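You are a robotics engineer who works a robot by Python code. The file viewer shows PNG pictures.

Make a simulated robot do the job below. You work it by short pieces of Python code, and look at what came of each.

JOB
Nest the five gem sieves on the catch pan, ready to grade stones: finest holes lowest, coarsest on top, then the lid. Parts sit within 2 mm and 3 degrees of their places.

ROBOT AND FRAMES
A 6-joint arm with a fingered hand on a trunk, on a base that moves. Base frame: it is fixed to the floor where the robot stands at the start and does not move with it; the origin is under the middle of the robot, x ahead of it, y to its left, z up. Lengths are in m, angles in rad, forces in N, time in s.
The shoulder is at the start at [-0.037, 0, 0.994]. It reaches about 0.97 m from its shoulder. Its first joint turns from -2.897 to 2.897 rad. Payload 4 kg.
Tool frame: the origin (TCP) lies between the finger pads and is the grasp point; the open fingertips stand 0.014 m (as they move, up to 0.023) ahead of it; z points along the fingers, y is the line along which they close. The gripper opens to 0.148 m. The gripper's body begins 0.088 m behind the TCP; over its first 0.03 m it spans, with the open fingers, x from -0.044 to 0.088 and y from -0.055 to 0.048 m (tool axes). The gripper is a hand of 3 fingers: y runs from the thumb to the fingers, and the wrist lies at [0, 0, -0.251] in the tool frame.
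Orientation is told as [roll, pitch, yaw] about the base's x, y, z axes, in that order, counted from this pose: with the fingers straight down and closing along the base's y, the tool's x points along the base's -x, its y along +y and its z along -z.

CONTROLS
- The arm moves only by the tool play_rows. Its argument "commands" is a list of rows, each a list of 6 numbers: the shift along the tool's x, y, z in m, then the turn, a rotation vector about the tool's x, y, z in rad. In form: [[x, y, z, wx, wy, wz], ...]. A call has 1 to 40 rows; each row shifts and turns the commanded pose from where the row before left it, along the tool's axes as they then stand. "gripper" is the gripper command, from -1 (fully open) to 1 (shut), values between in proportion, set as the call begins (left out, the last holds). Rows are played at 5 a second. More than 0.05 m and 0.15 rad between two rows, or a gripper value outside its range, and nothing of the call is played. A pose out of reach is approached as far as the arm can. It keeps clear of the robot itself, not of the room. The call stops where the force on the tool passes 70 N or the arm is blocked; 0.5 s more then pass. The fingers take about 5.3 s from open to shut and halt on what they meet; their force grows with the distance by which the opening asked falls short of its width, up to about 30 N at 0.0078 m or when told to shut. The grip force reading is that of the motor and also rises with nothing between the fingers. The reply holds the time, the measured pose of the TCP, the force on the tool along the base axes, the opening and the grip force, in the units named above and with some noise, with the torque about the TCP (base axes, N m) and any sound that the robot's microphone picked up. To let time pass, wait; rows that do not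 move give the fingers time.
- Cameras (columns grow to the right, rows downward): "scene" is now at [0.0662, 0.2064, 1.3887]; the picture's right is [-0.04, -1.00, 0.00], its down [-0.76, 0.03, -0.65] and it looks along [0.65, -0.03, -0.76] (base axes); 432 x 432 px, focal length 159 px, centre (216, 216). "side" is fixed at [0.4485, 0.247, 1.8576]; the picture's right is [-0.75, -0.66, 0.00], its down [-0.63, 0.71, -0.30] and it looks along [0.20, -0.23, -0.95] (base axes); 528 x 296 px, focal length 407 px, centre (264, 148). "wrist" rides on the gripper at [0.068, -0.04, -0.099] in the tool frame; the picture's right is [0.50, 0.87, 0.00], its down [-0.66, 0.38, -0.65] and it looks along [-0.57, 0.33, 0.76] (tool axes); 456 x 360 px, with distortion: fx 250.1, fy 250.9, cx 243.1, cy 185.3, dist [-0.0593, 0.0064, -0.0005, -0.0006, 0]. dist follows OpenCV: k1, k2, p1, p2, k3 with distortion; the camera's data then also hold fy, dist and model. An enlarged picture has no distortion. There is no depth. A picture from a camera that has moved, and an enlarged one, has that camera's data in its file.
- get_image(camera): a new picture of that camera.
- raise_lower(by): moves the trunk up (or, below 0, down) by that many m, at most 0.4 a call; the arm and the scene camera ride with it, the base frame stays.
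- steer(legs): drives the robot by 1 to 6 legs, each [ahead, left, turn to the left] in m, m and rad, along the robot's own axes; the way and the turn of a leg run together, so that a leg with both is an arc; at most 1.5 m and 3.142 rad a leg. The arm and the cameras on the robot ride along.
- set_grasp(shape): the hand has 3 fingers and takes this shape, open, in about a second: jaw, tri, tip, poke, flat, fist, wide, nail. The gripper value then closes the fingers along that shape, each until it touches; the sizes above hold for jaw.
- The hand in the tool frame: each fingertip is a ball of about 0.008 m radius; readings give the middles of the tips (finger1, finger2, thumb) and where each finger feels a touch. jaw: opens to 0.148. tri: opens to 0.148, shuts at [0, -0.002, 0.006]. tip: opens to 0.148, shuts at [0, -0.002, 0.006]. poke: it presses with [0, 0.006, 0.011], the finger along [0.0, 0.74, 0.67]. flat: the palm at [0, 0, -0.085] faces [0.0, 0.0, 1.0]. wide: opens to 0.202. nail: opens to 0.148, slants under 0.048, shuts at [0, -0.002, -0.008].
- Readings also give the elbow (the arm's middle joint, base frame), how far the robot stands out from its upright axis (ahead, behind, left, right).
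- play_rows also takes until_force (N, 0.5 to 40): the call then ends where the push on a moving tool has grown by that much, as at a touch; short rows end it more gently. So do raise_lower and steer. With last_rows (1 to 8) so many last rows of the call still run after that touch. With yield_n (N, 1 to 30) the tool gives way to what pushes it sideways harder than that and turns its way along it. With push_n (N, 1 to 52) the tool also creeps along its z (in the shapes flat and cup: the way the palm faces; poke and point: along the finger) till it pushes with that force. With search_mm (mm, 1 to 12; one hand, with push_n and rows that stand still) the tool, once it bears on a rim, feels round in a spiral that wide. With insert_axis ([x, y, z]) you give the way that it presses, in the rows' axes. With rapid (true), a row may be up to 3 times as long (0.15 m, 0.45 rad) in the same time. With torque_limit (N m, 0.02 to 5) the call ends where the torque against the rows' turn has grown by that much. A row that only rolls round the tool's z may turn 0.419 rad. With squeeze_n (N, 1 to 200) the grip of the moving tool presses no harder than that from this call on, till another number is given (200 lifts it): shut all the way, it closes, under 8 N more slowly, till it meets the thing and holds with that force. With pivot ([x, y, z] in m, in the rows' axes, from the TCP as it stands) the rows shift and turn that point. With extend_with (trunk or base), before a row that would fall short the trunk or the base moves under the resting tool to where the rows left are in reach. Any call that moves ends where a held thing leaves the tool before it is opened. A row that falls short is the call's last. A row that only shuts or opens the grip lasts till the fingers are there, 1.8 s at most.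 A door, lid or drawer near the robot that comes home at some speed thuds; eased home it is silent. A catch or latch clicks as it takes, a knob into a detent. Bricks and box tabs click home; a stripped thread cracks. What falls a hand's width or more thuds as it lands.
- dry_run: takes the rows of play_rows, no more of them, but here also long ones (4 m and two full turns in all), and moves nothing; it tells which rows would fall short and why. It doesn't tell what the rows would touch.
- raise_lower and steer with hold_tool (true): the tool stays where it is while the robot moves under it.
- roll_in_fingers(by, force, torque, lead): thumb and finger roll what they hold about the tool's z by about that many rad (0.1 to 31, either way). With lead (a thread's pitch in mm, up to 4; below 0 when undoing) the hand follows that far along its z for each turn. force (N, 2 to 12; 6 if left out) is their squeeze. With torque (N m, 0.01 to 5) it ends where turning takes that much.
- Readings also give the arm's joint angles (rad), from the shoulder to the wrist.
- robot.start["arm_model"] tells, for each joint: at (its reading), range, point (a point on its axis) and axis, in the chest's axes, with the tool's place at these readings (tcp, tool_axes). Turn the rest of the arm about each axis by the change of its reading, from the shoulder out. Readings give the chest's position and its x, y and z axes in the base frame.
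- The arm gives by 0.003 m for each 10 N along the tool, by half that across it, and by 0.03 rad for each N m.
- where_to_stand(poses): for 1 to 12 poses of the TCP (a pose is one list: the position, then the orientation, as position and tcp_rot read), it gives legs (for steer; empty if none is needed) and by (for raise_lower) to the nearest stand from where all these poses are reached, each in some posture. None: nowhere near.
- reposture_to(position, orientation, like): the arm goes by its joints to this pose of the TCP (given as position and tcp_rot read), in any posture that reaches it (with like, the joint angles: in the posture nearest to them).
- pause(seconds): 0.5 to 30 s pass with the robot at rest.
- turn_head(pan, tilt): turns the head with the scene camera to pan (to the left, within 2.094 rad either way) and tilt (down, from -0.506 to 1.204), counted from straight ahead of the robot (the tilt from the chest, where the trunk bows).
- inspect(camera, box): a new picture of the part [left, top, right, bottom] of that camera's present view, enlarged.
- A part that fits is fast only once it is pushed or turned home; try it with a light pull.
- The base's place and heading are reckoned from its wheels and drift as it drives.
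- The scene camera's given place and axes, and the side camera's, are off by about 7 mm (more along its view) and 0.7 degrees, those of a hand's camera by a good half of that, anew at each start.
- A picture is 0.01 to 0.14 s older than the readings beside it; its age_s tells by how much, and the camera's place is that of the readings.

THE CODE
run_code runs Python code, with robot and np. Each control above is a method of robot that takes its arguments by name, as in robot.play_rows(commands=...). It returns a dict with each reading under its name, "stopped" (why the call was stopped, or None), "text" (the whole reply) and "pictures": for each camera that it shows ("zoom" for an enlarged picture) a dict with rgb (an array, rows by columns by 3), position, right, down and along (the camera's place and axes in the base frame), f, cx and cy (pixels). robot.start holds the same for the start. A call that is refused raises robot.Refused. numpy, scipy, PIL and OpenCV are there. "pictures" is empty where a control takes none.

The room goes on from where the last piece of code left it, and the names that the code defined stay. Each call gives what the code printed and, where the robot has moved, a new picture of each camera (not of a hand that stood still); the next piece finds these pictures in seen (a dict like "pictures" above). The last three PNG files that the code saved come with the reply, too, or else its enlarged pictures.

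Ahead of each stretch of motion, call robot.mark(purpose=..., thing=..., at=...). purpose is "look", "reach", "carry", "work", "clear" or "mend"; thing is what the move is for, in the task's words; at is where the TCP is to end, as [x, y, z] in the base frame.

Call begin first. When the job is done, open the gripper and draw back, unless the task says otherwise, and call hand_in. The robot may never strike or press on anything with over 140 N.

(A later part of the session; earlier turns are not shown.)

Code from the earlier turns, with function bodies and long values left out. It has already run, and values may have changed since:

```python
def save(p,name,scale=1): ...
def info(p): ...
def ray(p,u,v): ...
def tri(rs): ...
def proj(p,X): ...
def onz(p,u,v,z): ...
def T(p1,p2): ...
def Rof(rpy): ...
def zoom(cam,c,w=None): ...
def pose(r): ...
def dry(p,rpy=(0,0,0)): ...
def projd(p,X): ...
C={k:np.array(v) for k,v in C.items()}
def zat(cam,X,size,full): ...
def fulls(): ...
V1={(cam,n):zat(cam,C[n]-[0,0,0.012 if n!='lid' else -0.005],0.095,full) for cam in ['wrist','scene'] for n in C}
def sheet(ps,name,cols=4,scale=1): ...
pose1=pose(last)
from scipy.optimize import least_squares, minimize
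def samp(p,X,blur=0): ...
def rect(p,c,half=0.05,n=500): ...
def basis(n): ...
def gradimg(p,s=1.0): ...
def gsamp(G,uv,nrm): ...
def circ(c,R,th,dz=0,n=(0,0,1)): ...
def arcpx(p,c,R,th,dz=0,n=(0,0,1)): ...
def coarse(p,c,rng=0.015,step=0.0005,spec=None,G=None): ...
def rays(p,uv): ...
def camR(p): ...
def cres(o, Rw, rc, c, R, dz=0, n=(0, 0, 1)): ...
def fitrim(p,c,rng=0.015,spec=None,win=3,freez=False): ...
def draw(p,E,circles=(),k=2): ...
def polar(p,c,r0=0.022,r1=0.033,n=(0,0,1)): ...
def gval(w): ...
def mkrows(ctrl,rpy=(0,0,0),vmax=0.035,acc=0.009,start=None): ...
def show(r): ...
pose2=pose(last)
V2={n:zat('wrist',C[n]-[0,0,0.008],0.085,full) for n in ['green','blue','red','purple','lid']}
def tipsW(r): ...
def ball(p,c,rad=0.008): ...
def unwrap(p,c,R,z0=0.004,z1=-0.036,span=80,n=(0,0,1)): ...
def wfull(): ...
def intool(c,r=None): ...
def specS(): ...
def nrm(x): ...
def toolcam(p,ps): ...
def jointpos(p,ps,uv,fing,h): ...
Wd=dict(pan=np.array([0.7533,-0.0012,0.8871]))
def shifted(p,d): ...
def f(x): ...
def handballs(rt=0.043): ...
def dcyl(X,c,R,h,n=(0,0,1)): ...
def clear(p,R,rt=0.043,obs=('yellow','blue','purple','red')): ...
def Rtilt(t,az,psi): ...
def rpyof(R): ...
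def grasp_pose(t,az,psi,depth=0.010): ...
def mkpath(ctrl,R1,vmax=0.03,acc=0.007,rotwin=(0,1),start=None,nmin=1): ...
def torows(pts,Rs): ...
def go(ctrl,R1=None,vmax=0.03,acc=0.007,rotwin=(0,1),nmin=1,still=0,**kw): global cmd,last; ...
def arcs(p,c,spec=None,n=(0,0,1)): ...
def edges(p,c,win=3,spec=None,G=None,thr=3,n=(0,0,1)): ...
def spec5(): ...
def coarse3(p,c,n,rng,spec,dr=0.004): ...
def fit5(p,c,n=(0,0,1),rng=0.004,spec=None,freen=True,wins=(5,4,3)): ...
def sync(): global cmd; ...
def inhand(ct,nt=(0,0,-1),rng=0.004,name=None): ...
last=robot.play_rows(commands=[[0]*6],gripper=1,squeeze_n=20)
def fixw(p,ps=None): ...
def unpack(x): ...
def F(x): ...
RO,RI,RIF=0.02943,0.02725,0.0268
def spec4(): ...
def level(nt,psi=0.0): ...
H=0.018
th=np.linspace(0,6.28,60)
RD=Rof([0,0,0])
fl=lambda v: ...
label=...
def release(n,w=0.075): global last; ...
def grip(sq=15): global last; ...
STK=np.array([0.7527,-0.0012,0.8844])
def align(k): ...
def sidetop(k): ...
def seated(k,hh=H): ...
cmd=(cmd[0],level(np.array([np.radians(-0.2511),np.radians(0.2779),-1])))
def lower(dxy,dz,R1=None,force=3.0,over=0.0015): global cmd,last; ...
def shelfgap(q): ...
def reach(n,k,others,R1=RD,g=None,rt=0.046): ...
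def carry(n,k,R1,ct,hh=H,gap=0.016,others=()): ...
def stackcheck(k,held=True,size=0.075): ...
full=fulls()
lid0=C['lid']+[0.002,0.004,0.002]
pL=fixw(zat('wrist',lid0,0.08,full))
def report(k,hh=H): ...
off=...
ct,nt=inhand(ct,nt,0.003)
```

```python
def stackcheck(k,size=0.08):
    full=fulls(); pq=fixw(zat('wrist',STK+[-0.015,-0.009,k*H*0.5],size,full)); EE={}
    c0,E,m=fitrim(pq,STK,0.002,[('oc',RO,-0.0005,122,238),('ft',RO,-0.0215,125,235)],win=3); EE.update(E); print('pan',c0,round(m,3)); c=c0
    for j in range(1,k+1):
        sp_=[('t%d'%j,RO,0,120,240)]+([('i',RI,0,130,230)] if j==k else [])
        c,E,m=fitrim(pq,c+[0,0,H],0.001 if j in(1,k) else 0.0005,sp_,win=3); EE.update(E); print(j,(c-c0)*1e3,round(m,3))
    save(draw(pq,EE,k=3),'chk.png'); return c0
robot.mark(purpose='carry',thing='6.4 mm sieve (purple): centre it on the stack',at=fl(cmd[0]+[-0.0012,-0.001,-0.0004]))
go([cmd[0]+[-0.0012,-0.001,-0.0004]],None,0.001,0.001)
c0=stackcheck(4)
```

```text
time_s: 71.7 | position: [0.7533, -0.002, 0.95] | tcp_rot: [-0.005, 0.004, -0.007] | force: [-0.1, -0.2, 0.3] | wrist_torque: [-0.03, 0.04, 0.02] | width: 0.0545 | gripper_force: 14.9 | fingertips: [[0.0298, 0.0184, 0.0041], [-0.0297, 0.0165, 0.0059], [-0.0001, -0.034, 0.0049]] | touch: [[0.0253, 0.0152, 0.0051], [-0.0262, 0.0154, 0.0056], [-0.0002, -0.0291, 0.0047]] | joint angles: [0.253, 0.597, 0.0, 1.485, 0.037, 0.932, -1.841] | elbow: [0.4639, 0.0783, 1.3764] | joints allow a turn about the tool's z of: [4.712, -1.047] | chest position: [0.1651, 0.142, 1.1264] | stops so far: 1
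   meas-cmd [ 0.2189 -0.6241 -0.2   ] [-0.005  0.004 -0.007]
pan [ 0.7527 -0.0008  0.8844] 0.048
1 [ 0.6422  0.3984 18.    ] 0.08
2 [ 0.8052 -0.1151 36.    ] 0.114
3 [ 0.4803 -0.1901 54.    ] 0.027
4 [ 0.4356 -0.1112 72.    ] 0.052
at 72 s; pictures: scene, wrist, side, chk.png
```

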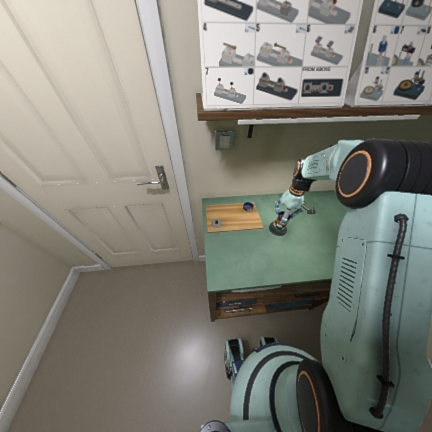

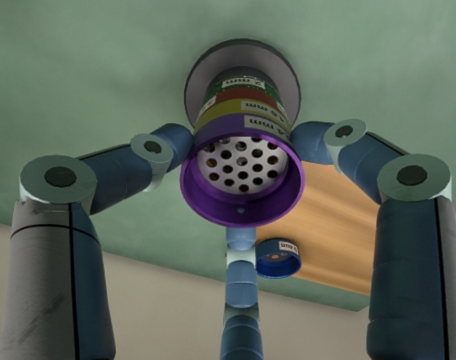

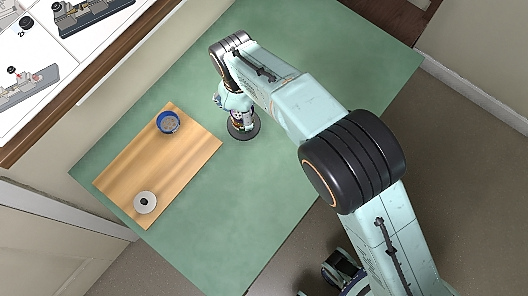

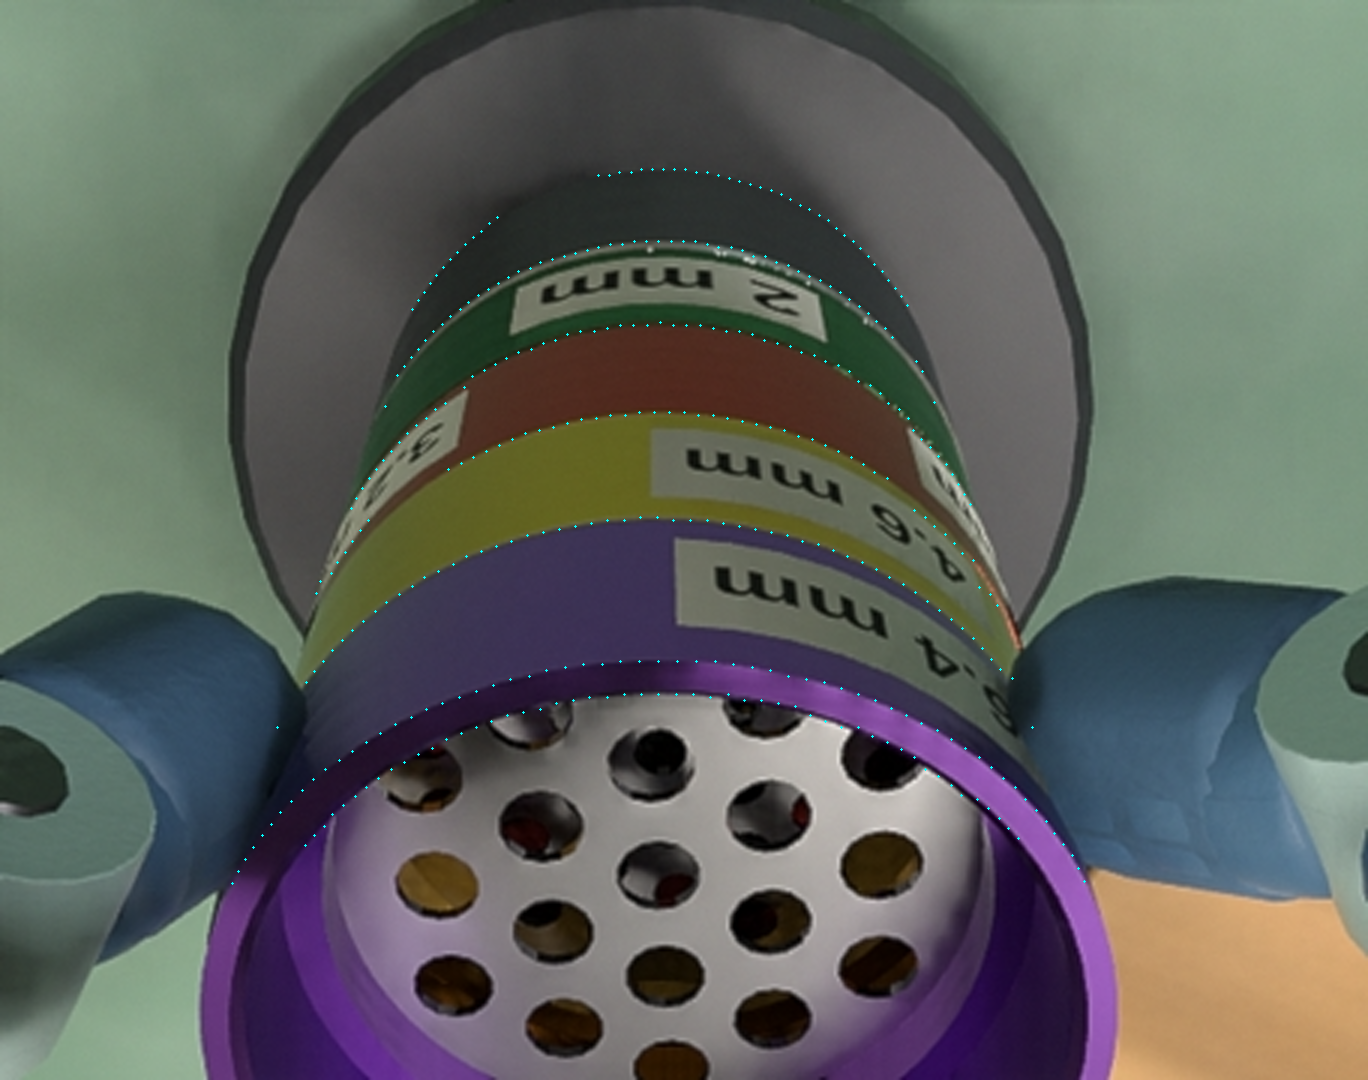

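```python
SH=np.array([0.195,0.142,1.122])
def shelfgap(q):
    w=q+[0,0,0.251]; v=w-SH; D=np.linalg.norm(v); hd=v[:2]/np.linalg.norm(v[:2])
    sl=np.arccos(np.clip((0.348**2+D*D-0.376**2)/(2*0.348*D),-1,1))-np.arcsin(v[2]/D)+0.11
    s_=np.linspace(0,0.3,31); X=w+np.outer(s_,np.r_[-hd*np.cos(sl),np.sin(sl)]); rad=np.where(s_<0.03,0.05,0.065)
    xs=0.797+(0.3-X[:,1])*0.04
    return (np.hypot(np.maximum(xs-X[:,0],0),np.maximum(1.333-X[:,2],0))-rad).min()
def reach(n,k,others,R1=RD,g=None,gr=None,hi=0.036):
    g=Wd[n]+[0,0,-0.0045] if g is None else g; p=cmd[0]
    ctrl=[p+[0,0,0.012],p+[0,0,0.044],[g[0],g[1],max(g[2]+0.058,p[2]+hi)],g+[0,0,0.012],g]
    pts,Rs=mkpath(ctrl,R1,0.004,0.006,(0.12,0.75)); B=handballs(0.046)
    mn=min((dcyl(B[:,:3]@R.T+q,STK+[0,0,k*H],RO,0.15)-B[:,3]).min() for q,R in zip(pts,Rs))
    mo=min([1]+[(dcyl(B[:,:3]@R.T+q,Wd[o],RO,0.024)-B[:,3]).min() for q,R in zip(pts,Rs) for o in others])
    sg=min(shelfgap(q) for q in pts); print('gaps: stack %.1f others %.1f shelf %.1f'%(mn*1e3,mo*1e3,sg*1e3)); assert min(mn,mo)>0.005 and sg>0.015
    robot.mark(purpose='reach',thing=label[n],at=fl(g))
    go(ctrl,R1,0.03,0.006,(0.12,0.75))
release('purple',0.074)
assert last['width']>0.07
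c0=stackcheck(4)
reach('blue',4,['blue'],g=Wd['blue']+[-0.0008,0.001,-0.0045],hi=0.026)
ct,nt=inhand(intool(Wd['blue']),(0,0,-1),0.004,'y.png')
save(sidetop(4),'top4.png',2)
```

```text
time_s: 72.7 | position: [0.7533, -0.002, 0.95] | tcp_rot: [-0.002, 0.002, -0.007] | force: [-0.2, -0.2, 1.0] | mean force: [-0.16, -0.13, 0.41] | wrist_torque: [-0.02, 0.01, -0.05] | width: 0.0737 | gripper_force: 0.0 | fingertips: [[0.0394, 0.0214, 0.0057], [-0.0391, 0.0217, 0.0063], [-0.0004, -0.0447, 0.0055]] | joint angles: [0.253, 0.597, 0.0, 1.485, 0.038, 0.93, -1.843] | elbow: [0.4639, 0.0783, 1.3764] | joints allow a turn about the tool's z of: [4.712, -1.047] | chest position: [0.165, 0.142, 1.1264] | stops so far: 1
pan [ 0.7528 -0.0004  0.8844] 0.052
1 [ 0.6414  0.3155 18.    ] 0.064
2 [ 0.6534 -0.4262 36.    ] 0.096
3 [ 0.4131 -0.5698 54.    ] 0.036
4 [ 0.3694 -0.4911 72.    ] 0.053
gaps: stack 7.7 others 7.1 shelf 13.6
Traceback (most recent call last):
  File "code46", line 21, in <module>
    reach('blue',4,['blue'],g=Wd['blue']+[-0.0008,0.001,-0.0045],hi=0.026)
    ~~~~~^^^^^^^^^^^^^^^^^^^^^^^^^^^^^^^^^^^^^^^^^^^^^^^^^^^^^^^^^^^^^^^^^
  File "code46", line 15, in reach
    sg=min(shelfgap(q) for q in pts); print('gaps: stack %.1f others %.1f shelf %.1f'%(mn*1e3,mo*1e3,sg*1e3)); assert min(mn,mo)>0.005 and sg>0.015
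                                                                                                                      ^^^^^^^^^^^^^^^^^^^^^^^^^^^^^
AssertionError
at 73 s; pictures: scene, wrist, side, chk.png
```

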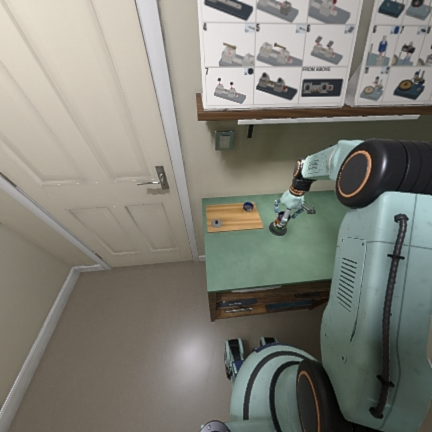

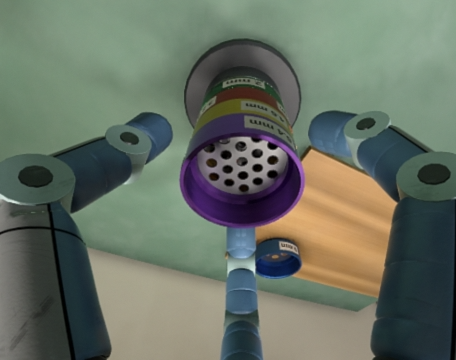

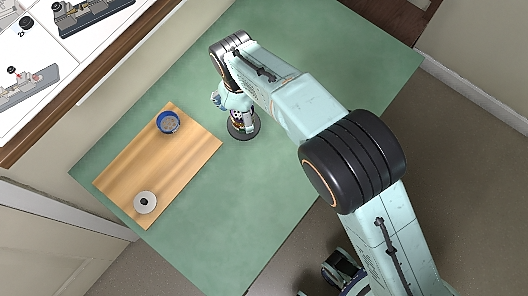

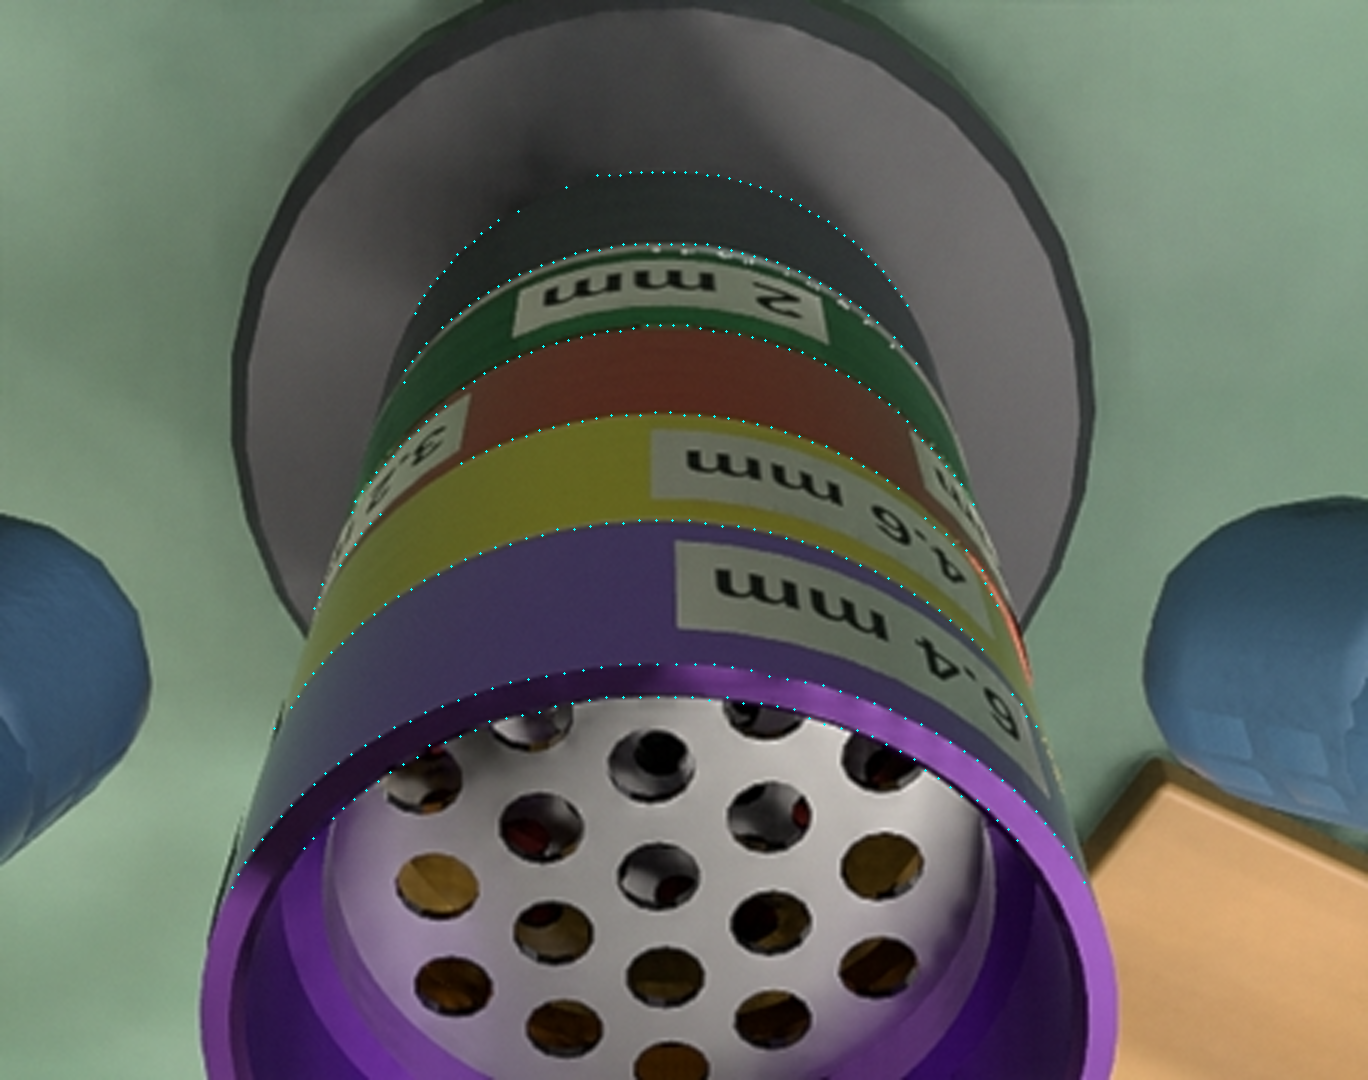

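```python
def reach_ctrl(n,k,ctrl,others,R1=RD,rts=(0.046,),**kw):
    pts,Rs=mkpath(ctrl,R1,0.004,0.006,(0.12,0.75)); B=handballs(0.046)
    gs=np.array([(dcyl(B[:,:3]@R.T+q,STK+[0,0,k*H],RO,0.15)-B[:,3]).min() for q,R in zip(pts,Rs)])
    mo=min([1]+[(dcyl(B[:,:3]@R.T+q,Wd[o],RO,0.024)-B[:,3]).min() for q,R in zip(pts,Rs) for o in others])
    sg=min(shelfgap(q) for q in pts); print('gaps: stack %.1f (later %.1f) others %.1f shelf %.1f'%(gs.min()*1e3,gs[9:].min()*1e3,mo*1e3,sg*1e3)); assert min(gs.min(),mo)>0.005 and gs[9:].min()>0.010 and sg>0.02
    robot.mark(purpose='reach',thing=label[n],at=fl(ctrl[-1]))
    go(ctrl,R1,0.028,0.006,(0.12,0.75),**kw)
g=Wd['blue']+[-0.0008,0.001,-0.0045]; p=cmd[0]
reach_ctrl('blue',4,[p+[0,0,0.012],p+[0,0,0.042],np.array([0.805,0.068,0.988]),g+[0,0,0.055],g+[0,0,0.012],g],['blue'])
ct,nt=inhand(intool(Wd['blue']),(0,0,-1),0.004,'y.png')
save(sidetop(4),'top4.png',2)
```

```text
gaps: stack 7.7 (later 18.0) others 7.1 shelf 22.3
time_s: 76.4 | position: [0.8981, 0.1286, 0.878] | tcp_rot: [-0.002, 0.002, -0.007] | force: [0.6, 0.1, 0.5] | wrist_torque: [-0.02, 0.01, 0.03] | width: 0.0738 | gripper_force: 0.1 | fingertips: [[0.0394, 0.0214, 0.0057], [-0.0391, 0.0217, 0.0063], [-0.0004, -0.0447, 0.0055]] | joint angles: [0.012, 1.1, 0.0, 0.684, -0.002, 1.225, -1.581] | elbow: [0.5602, 0.1344, 1.2086] | joints allow a turn about the tool's z of: [4.538, -1.396] | chest position: [0.1651, 0.142, 1.1264] | stops so far: 1
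   meas-cmd [ 0.3931 -1.1773 -0.5347] [-0.002  0.002 -0.007]
in hand [-0.4829  0.4671 -3.9911] tilt deg [ 0.1268 -0.136 ] res 0.045
top rim off the pan axis (mm) [ 0.7898 -1.1589] 0.141
at 76 s; pictures: scene, wrist, side, y.png, top4.png
```

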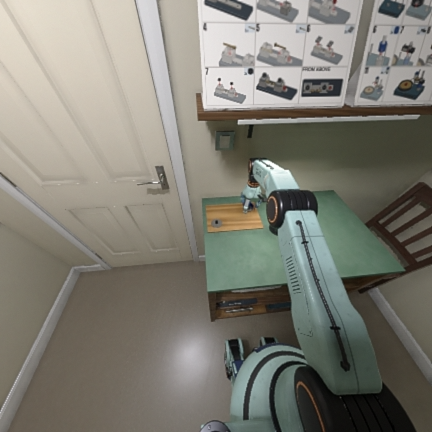

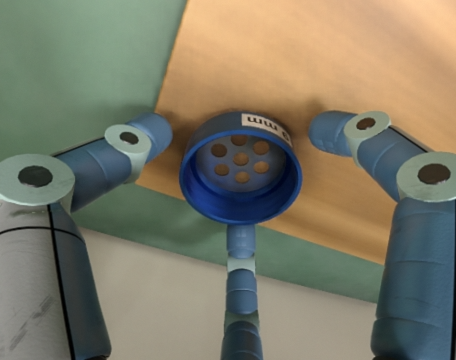

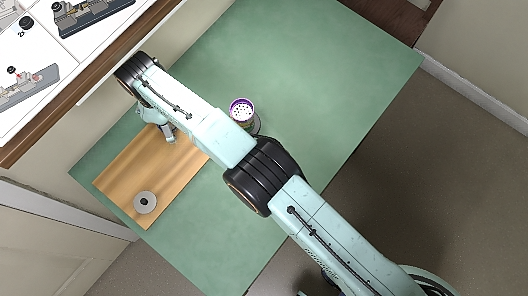

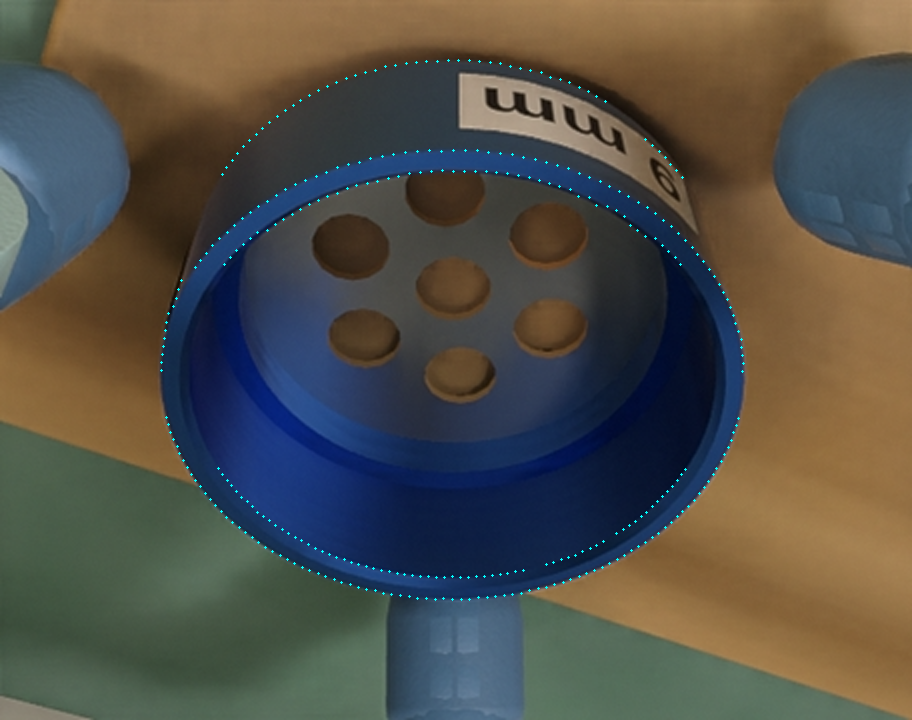

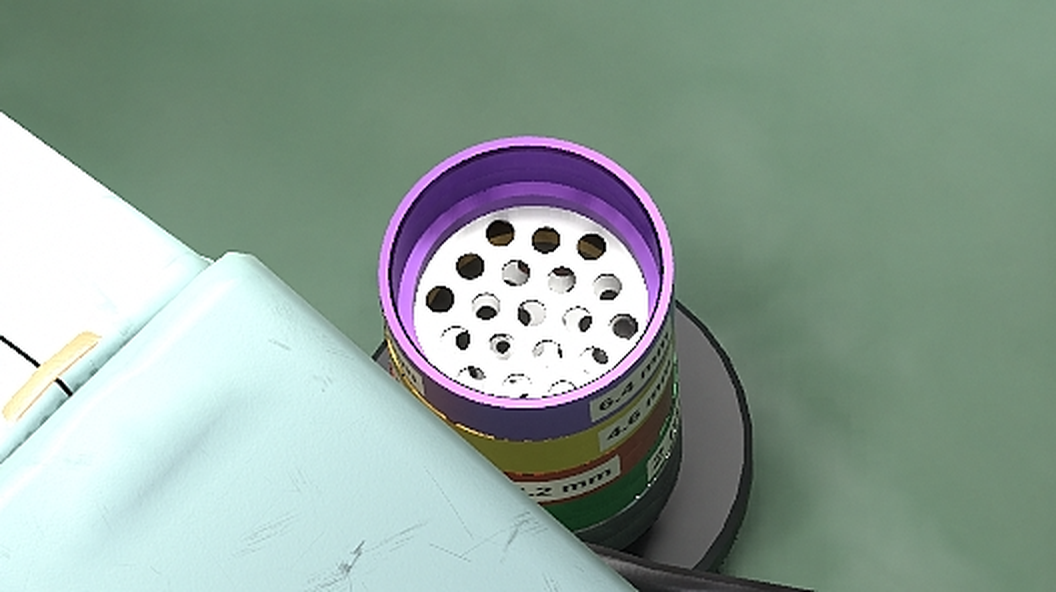

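```python
def carry_ctrl(n,k,mid,R1,ct,hh=H,gap=0.015,move=True,**kw):
    p=cmd[0]; seat=STK+[0,0,k*H+hh]-R1@ct; pre=seat+[0,0,gap+0.001]
    ctrl=[p+[0,0,0.010]]+[np.array(m_) for m_ in mid]+[pre+[0,0,0.014],pre]
    pts,Rs=mkpath(ctrl,R1,0.004,0.005)
    Xs=[np.vstack([circ(q+R@ct,r_,th,dz) for r_,dz in [(RO,-hh),(0.026,-hh-0.006),(0.013,-hh-0.006),(0.046,-0.02) if n!='lid' else (RO,0)]]) for q,R in zip(pts,Rs)]
    gaps=np.array([dcyl(X,STK+[0,0,k*H],RO,0.15).min() for X in Xs]); far=np.linalg.norm(pts[:,:2]-pre[:2],axis=1)>0.01
    sg=min(shelfgap(q) for q in pts)
    print('gaps: stack %.1f (far %.1f) shelf %.1f top z %.3f'%(gaps.min()*1e3,gaps[far].min()*1e3,sg*1e3,pts[:,2].max()))
    if not move: return
    assert gaps.min()>0.008 and gaps[far].min()>0.013 and sg>0.02
    robot.mark(purpose='carry',thing=label[n]+' onto the stack',at=fl(seat))
    go(ctrl,R1,0.026,0.005,(0.1,0.9),**kw)
mid=[cmd[0]+[0,0,0.04],[0.785,0.095,0.997]]
carry_ctrl('blue',4,mid,RD,ct,move=False)
grip(16); ct,nt=inhand(ct,nt,0.003)
assert -0.009<ct[2]<-0.003 and last['gripper_force']>10
carry_ctrl('blue',4,mid,RD,ct)
if not last['stopped']:
    ct,nt=inhand(ct,nt,0.003); off=align(4); sp=report(4); print('cmd centre',cmd[0]+cmd[1]@ct)
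```

```text
gaps: stack 10.0 (far 20.2) shelf 22.6 top z 0.999
time_s: 77.7 | position: [0.898, 0.1285, 0.8779] | tcp_rot: [-0.002, 0.004, -0.007] | force: [0.4, 0.1, -0.4] | mean force: [-0.23, -0.06, 0.09] | wrist_torque: [0.01, 0.0, 0.01] | width: 0.0535 | gripper_force: 16.1 | fingertips: [[0.0307, 0.017, 0.0051], [-0.0314, 0.018, 0.0064], [-0.0001, -0.0328, 0.0063]] | touch: [[0.0253, 0.0152, 0.0045], [-0.0265, 0.0155, 0.0061], [0.0, -0.0273, 0.0064]] | joint angles: [0.012, 1.1, 0.0, 0.684, -0.002, 1.225, -1.581] | elbow: [0.5602, 0.1344, 1.2086] | joints allow a turn about the tool's z of: [4.538, -1.396] | chest position: [0.1651, 0.142, 1.1264] | stops so far: 1
in hand [-0.4276  1.0932 -4.6949] tilt deg [-0.1282 -0.2817] res 0.047
gaps: stack 10.0 (far 20.3) shelf 22.7 top z 0.998
time_s: 81.4 | position: [0.7543, -0.0033, 0.9869] | tcp_rot: [-0.003, 0.001, -0.007] | force: [0.0, 0.2, 0.0] | wrist_torque: [0.01, -0.02, 0.0] | width: 0.0539 | gripper_force: 16.3 | fingertips: [[0.0307, 0.017, 0.0051], [-0.0314, 0.018, 0.0064], [-0.0001, -0.0328, 0.0063]] | touch: [[0.0249, 0.0151, 0.0042], [-0.0258, 0.0148, 0.0059], [-0.0006, -0.0275, 0.0058]] | joint angles: [0.257, 0.546, 0.0, 1.461, 0.037, 1.005, -1.843] | elbow: [0.4534, 0.0842, 1.3931] | joints allow a turn about the tool's z of: [4.712, -1.047] | chest position: [0.1651, 0.1421, 1.1264] | stops so far: 1
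   meas-cmd [ 2.0276 -1.0068  1.1949] [-0.003  0.001 -0.007]
in hand [-0.5416  1.2098 -4.8966] tilt deg [-0.4195 -0.3771] res 0.047
wrist: lower rim [ 0.7552 -0.0018  0.9564] 0.052 offset [  0.299    0.285  -35.3924] n [ 0.0083 -0.0036  1.    ]
side offset to pan axis [-0.4373  1.6586] 0.113
pan [ 0.7548 -0.0013  0.8844] 0.046
1 [ 0.5593  0.3793 18.    ] 0.143
2 [ 0.8848 -0.5915 36.    ] 0.131
3 [ 0.4896 -0.593  54.    ] 0.056
4 [ 0.4392 -0.3847 72.    ] 0.052
spigot from pan axis [-0.0811 -0.6545 85.3933]
cmd centre [ 0.7528 -0.0011  0.9906]
at 81 s; pictures: scene, wrist, side, chk.png
```

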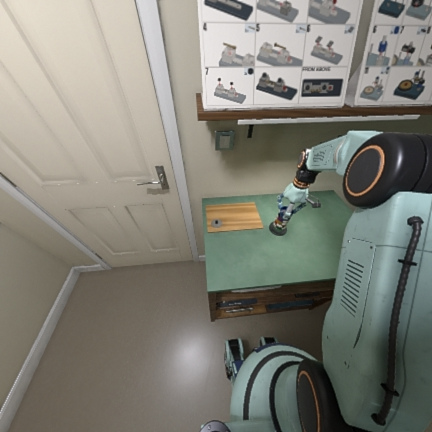

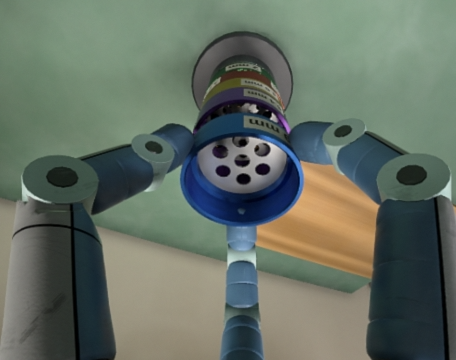

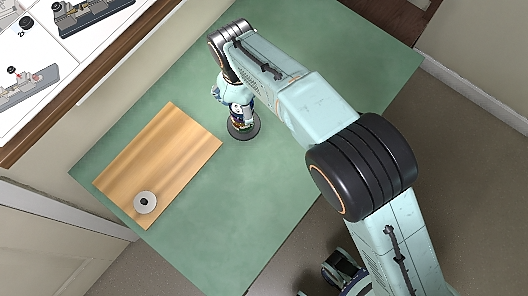

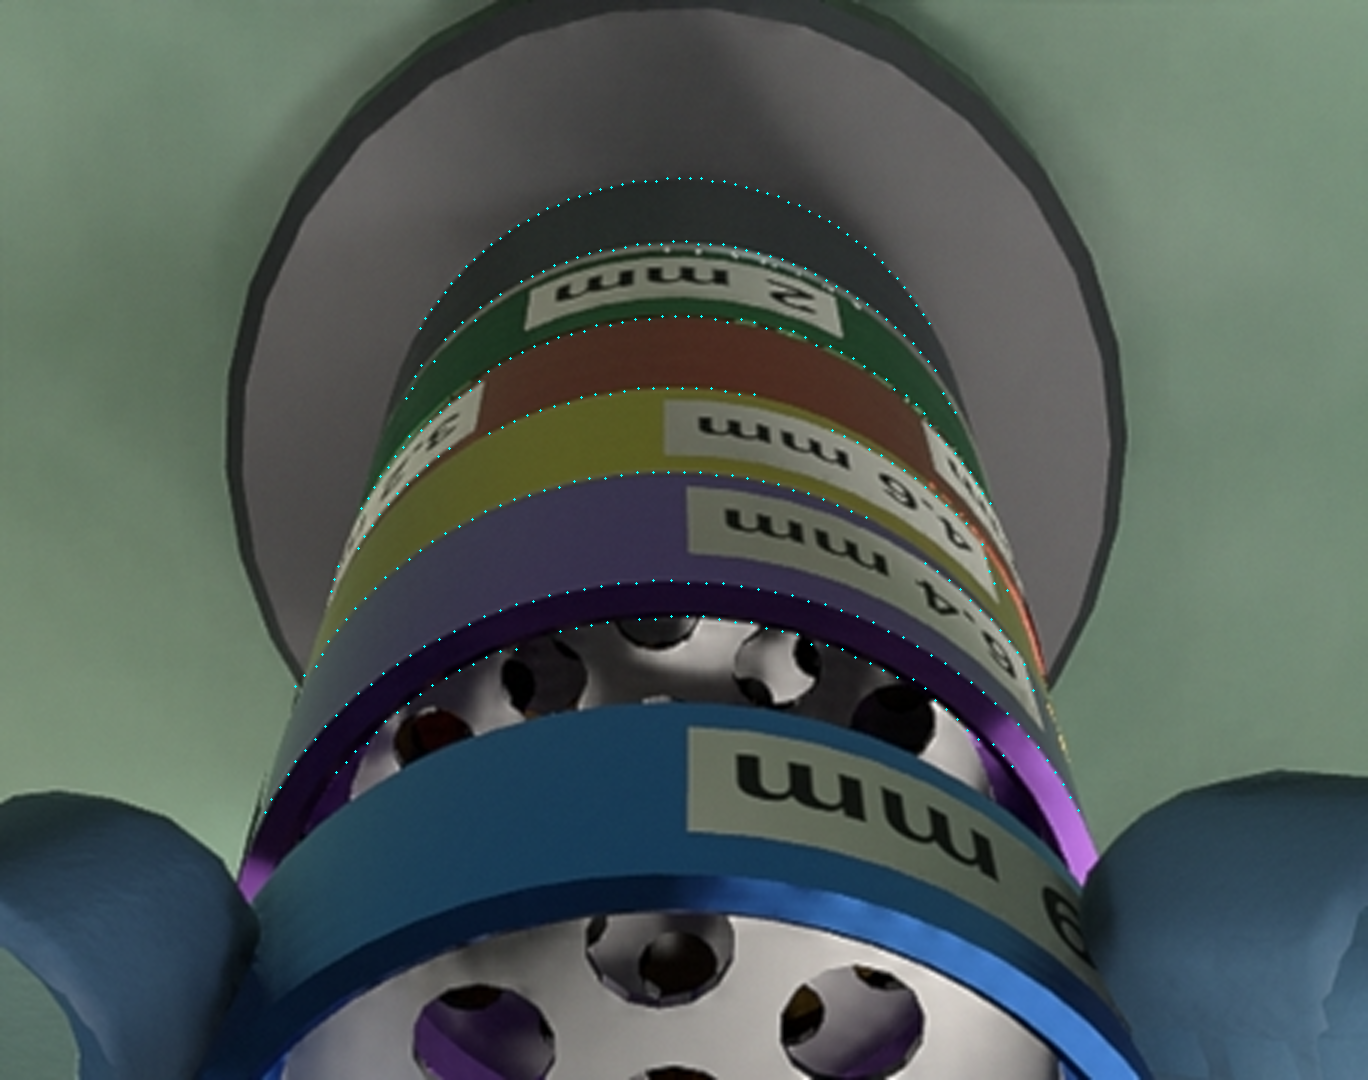

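```python
lower([-0.0004,0.0003],-off[2]-H-0.0005)
ct,nt=inhand(ct,nt,0.003); seated(4); c0=stackcheck(5,size=0.085)
```

```text
time_s: 83.5 | position: [0.7521, -0.0029, 0.9689] | tcp_rot: [-0.004, 0.002, -0.005] | force: [-0.7, -0.6, 3.2] | wrist_torque: [-0.03, -0.01, 0.01] | width: 0.0539 | gripper_force: 15.6 | fingertips: [[0.0307, 0.017, 0.0051], [-0.0314, 0.018, 0.0064], [-0.0001, -0.0328, 0.0063]] | touch: [[0.0251, 0.0153, 0.0049], [-0.0265, 0.0147, 0.0056], [-0.0001, -0.0278, 0.0044]] | joint angles: [0.253, 0.567, 0.0, 1.478, 0.037, 0.965, -1.841] | elbow: [0.4587, 0.0803, 1.3844] | joints allow a turn about the tool's z of: [4.712, -1.047] | chest position: [0.1649, 0.1421, 1.1264] | stops so far: 1
went down 18.0 of 16.9
in hand [-0.5052  1.2897 -4.9672] tilt deg [-0.0917 -0.2158] res 0.041
held rim [ 0.7526 -0.0016  0.9739] [0.0036 0.0002 1.    ] gap mm -0.5
pan [ 0.7527 -0.0022  0.8844] 0.042
1 [ 0.6031  0.4548 18.    ] 0.101
2 [ 0.7555 -0.46   36.    ] 0.186
3 [ 0.0097  0.3112 54.    ] 0.074
4 [-0.2514  0.4825 72.    ] 0.038
5 [-0.2039  0.4545 90.    ] 0.061
at 83 s; pictures: scene, wrist, side, seat4.png, seat4s.png, chk.png
```

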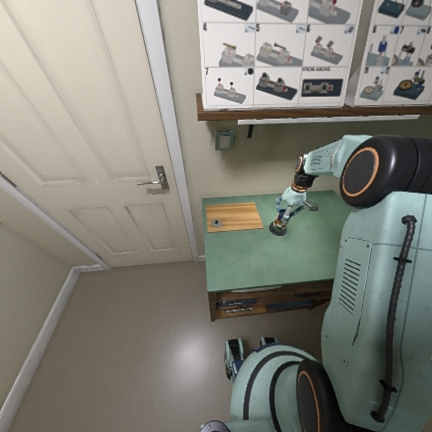

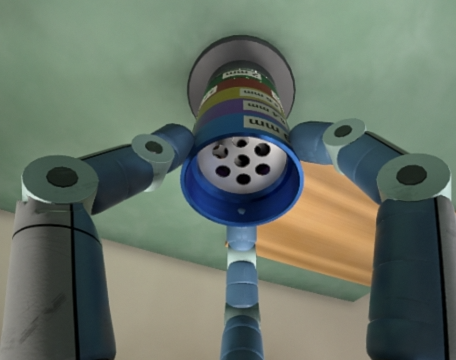

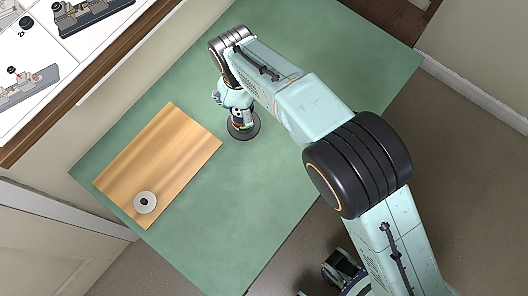

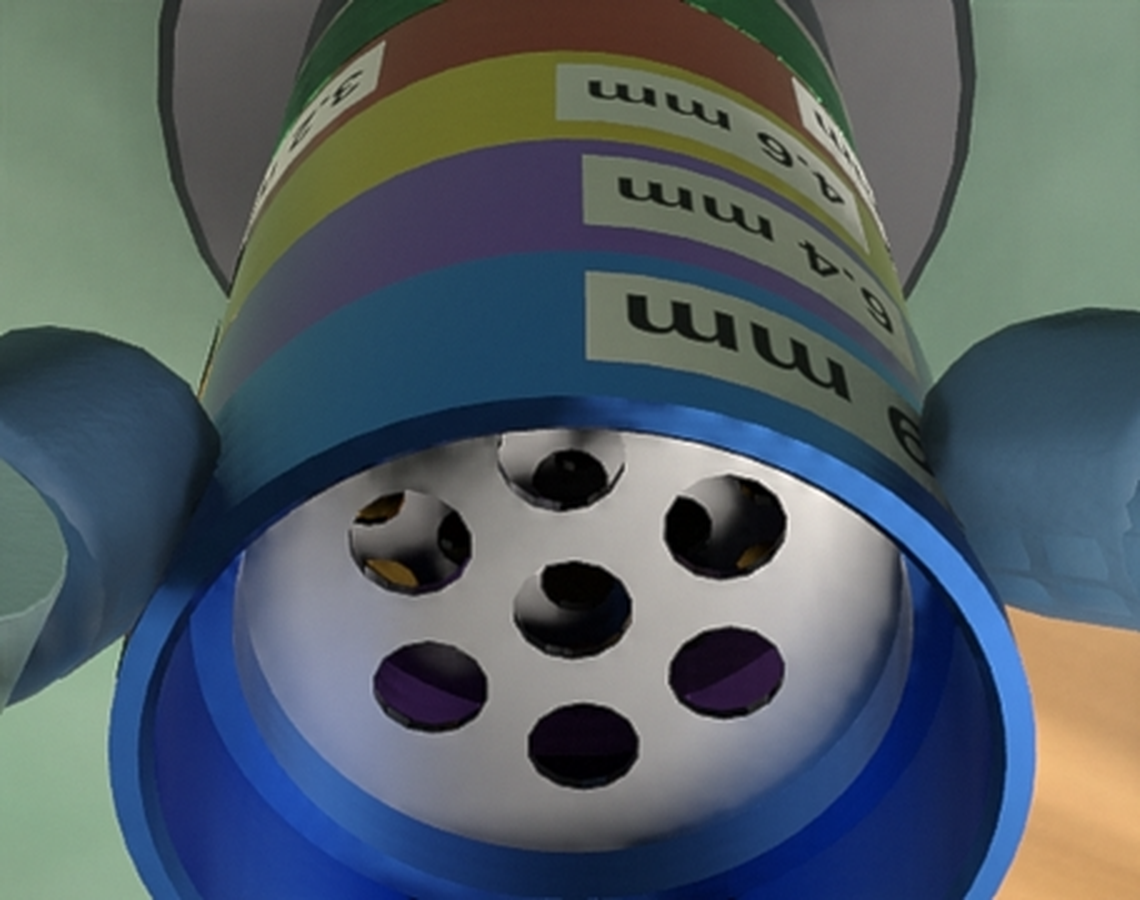

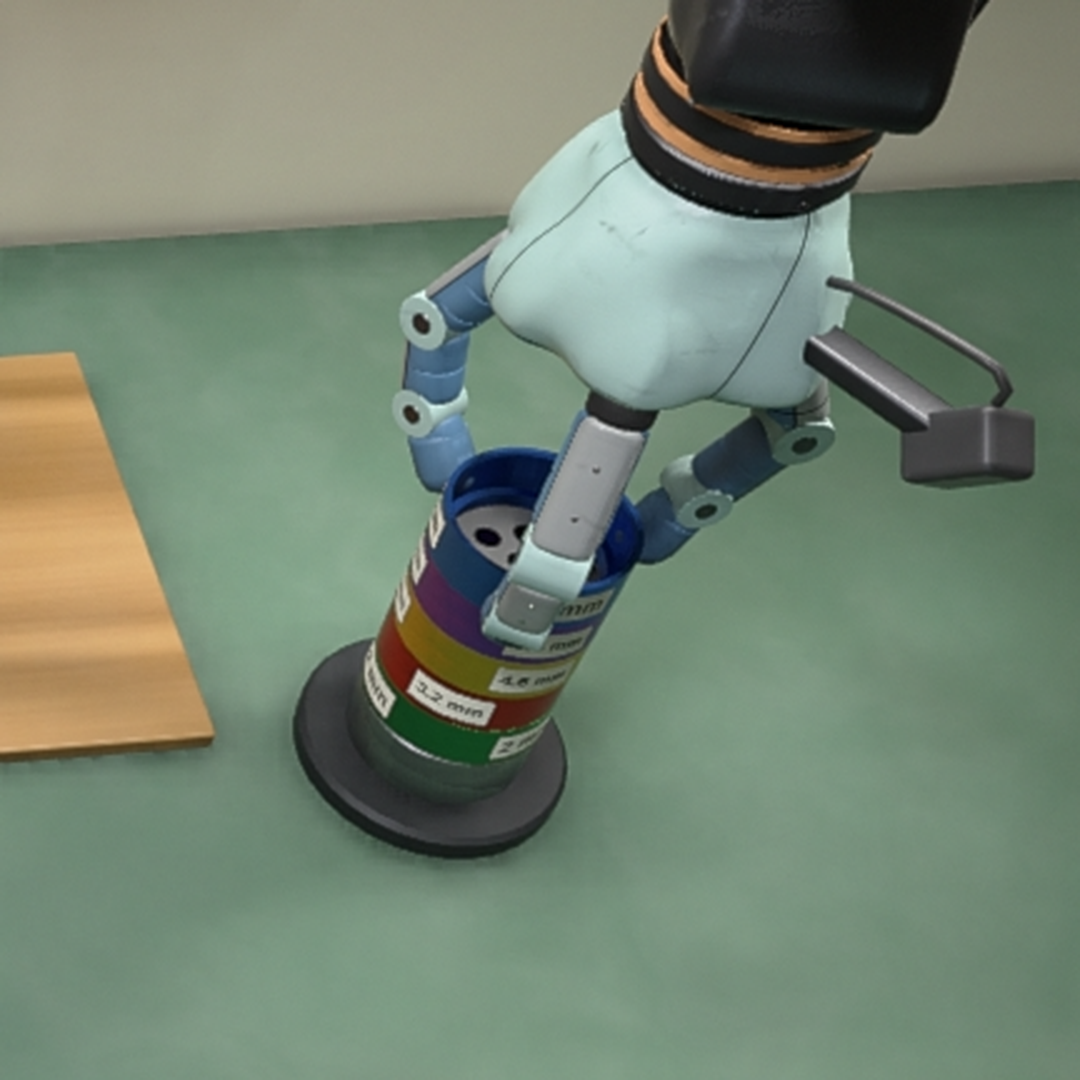

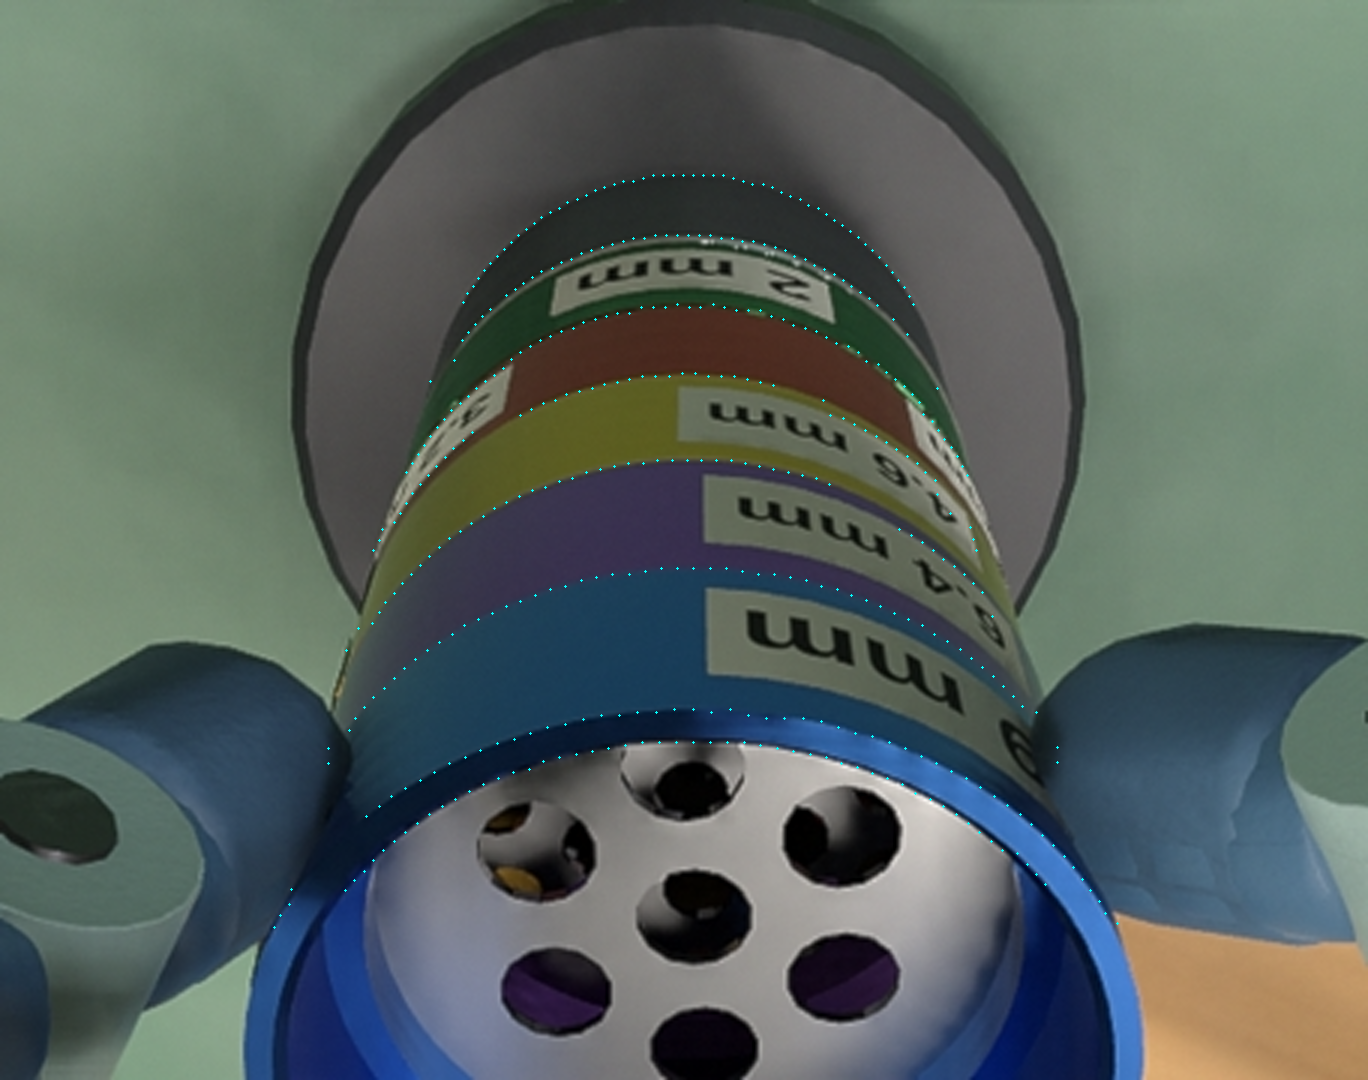

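```python
q2=fixw(V2['lid'],pose2); q1=fixw(V1['wrist','lid'],pose1)
A=lambda pts,k,o=(0,0):(np.array(pts,float)-o)/k
obsL=[(pL,'top',A([(275,490),(285,435),(330,365),(400,305),(470,270),(540,243),(610,224),(300,572),(350,610),(420,630),(500,635),(560,630)],2.5)),
(pL,'out',A([(260,490),(275,425),(330,350),(400,292),(470,255),(540,228),(597,210)],2.5)),
(pL,'low',A([(280,400),(330,335),(400,277),(470,240),(540,212),(585,197)],2.5)),
(pL,'kb',A([(502,465),(520,430),(560,402),(620,390),(670,400)],2.5)),
(pL,'kt',A([(598,600),(615,572),(650,556),(680,553),(620,628),(650,634)],2.5)),
(pL,'kc',A([(562,585),(585,548),(630,522),(685,513)],2.5)),
(q2,'top',A([(1032,790),(1050,705),(1110,620),(1190,565),(1270,538),(1060,880),(1120,902),(1200,888),(1270,850)],1.4,(638.4,504))),
(q2,'kb',A([(1156,755),(1175,712),(1225,689)],1.4,(638.4,504))),
(q2,'kt',A([(1229,775),(1245,742),(1270,728),(1255,808)],1.4,(638.4,504))),
(q2,'kc',A([(1208,770),(1225,730),(1265,708)],1.4,(638.4,504))),
(q1,'kb',A([(1106,553),(1114,544),(1127,541),(1142,547)],1,(912,360))),
(q1,'top',A([(1053,556),(1080,520),(1130,504),(1180,517),(1198,545),(1170,586),(1125,598),(1075,587)],1,(912,360)))]
def G_(x):
    cx,cy,z,Rt,Ro,zo,zl,Rk,Rkt,zk,zc=x
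    dd=dict(top=(Rt,0),out=(Ro,zo),low=(Ro,zl),kb=(Rk,0),kt=(Rkt,zk),kc=(Rk,zc))
    return np.concatenate([cres(q['position'],camR(q),rays(q,pts),[cx,cy,z],*dd[k])*(0.3 if q is q1 else 1) for q,k,pts in obsL]+[[(Ro-RO)*2]])*1e3
s=least_squares(G_,[0.795,0.313,0.869,0.028,0.0294,-0.001,-0.003,0.008,0.006,0.018,0.016],x_scale=1e-3); print(s.x*1e3,np.abs(s.fun).max()); LX=s.x
cL=LX[:3]
sheet([draw(q,{},[(cL,LX[3]),(cL,LX[7]),(cL+[0,0,LX[9]],LX[8]),(cL+[0,0,LX[6]],LX[4])],k=1.4) for q in (pL,q2,q1)],'a.png',3)
```

```text
[791.4397 312.4006 867.6286  28.7985  29.2852  -0.4681  -1.9961   8.0622
   9.8218  20.9048  13.4619] 3.5432528951923317
at 83 s; pictures: a.png
```

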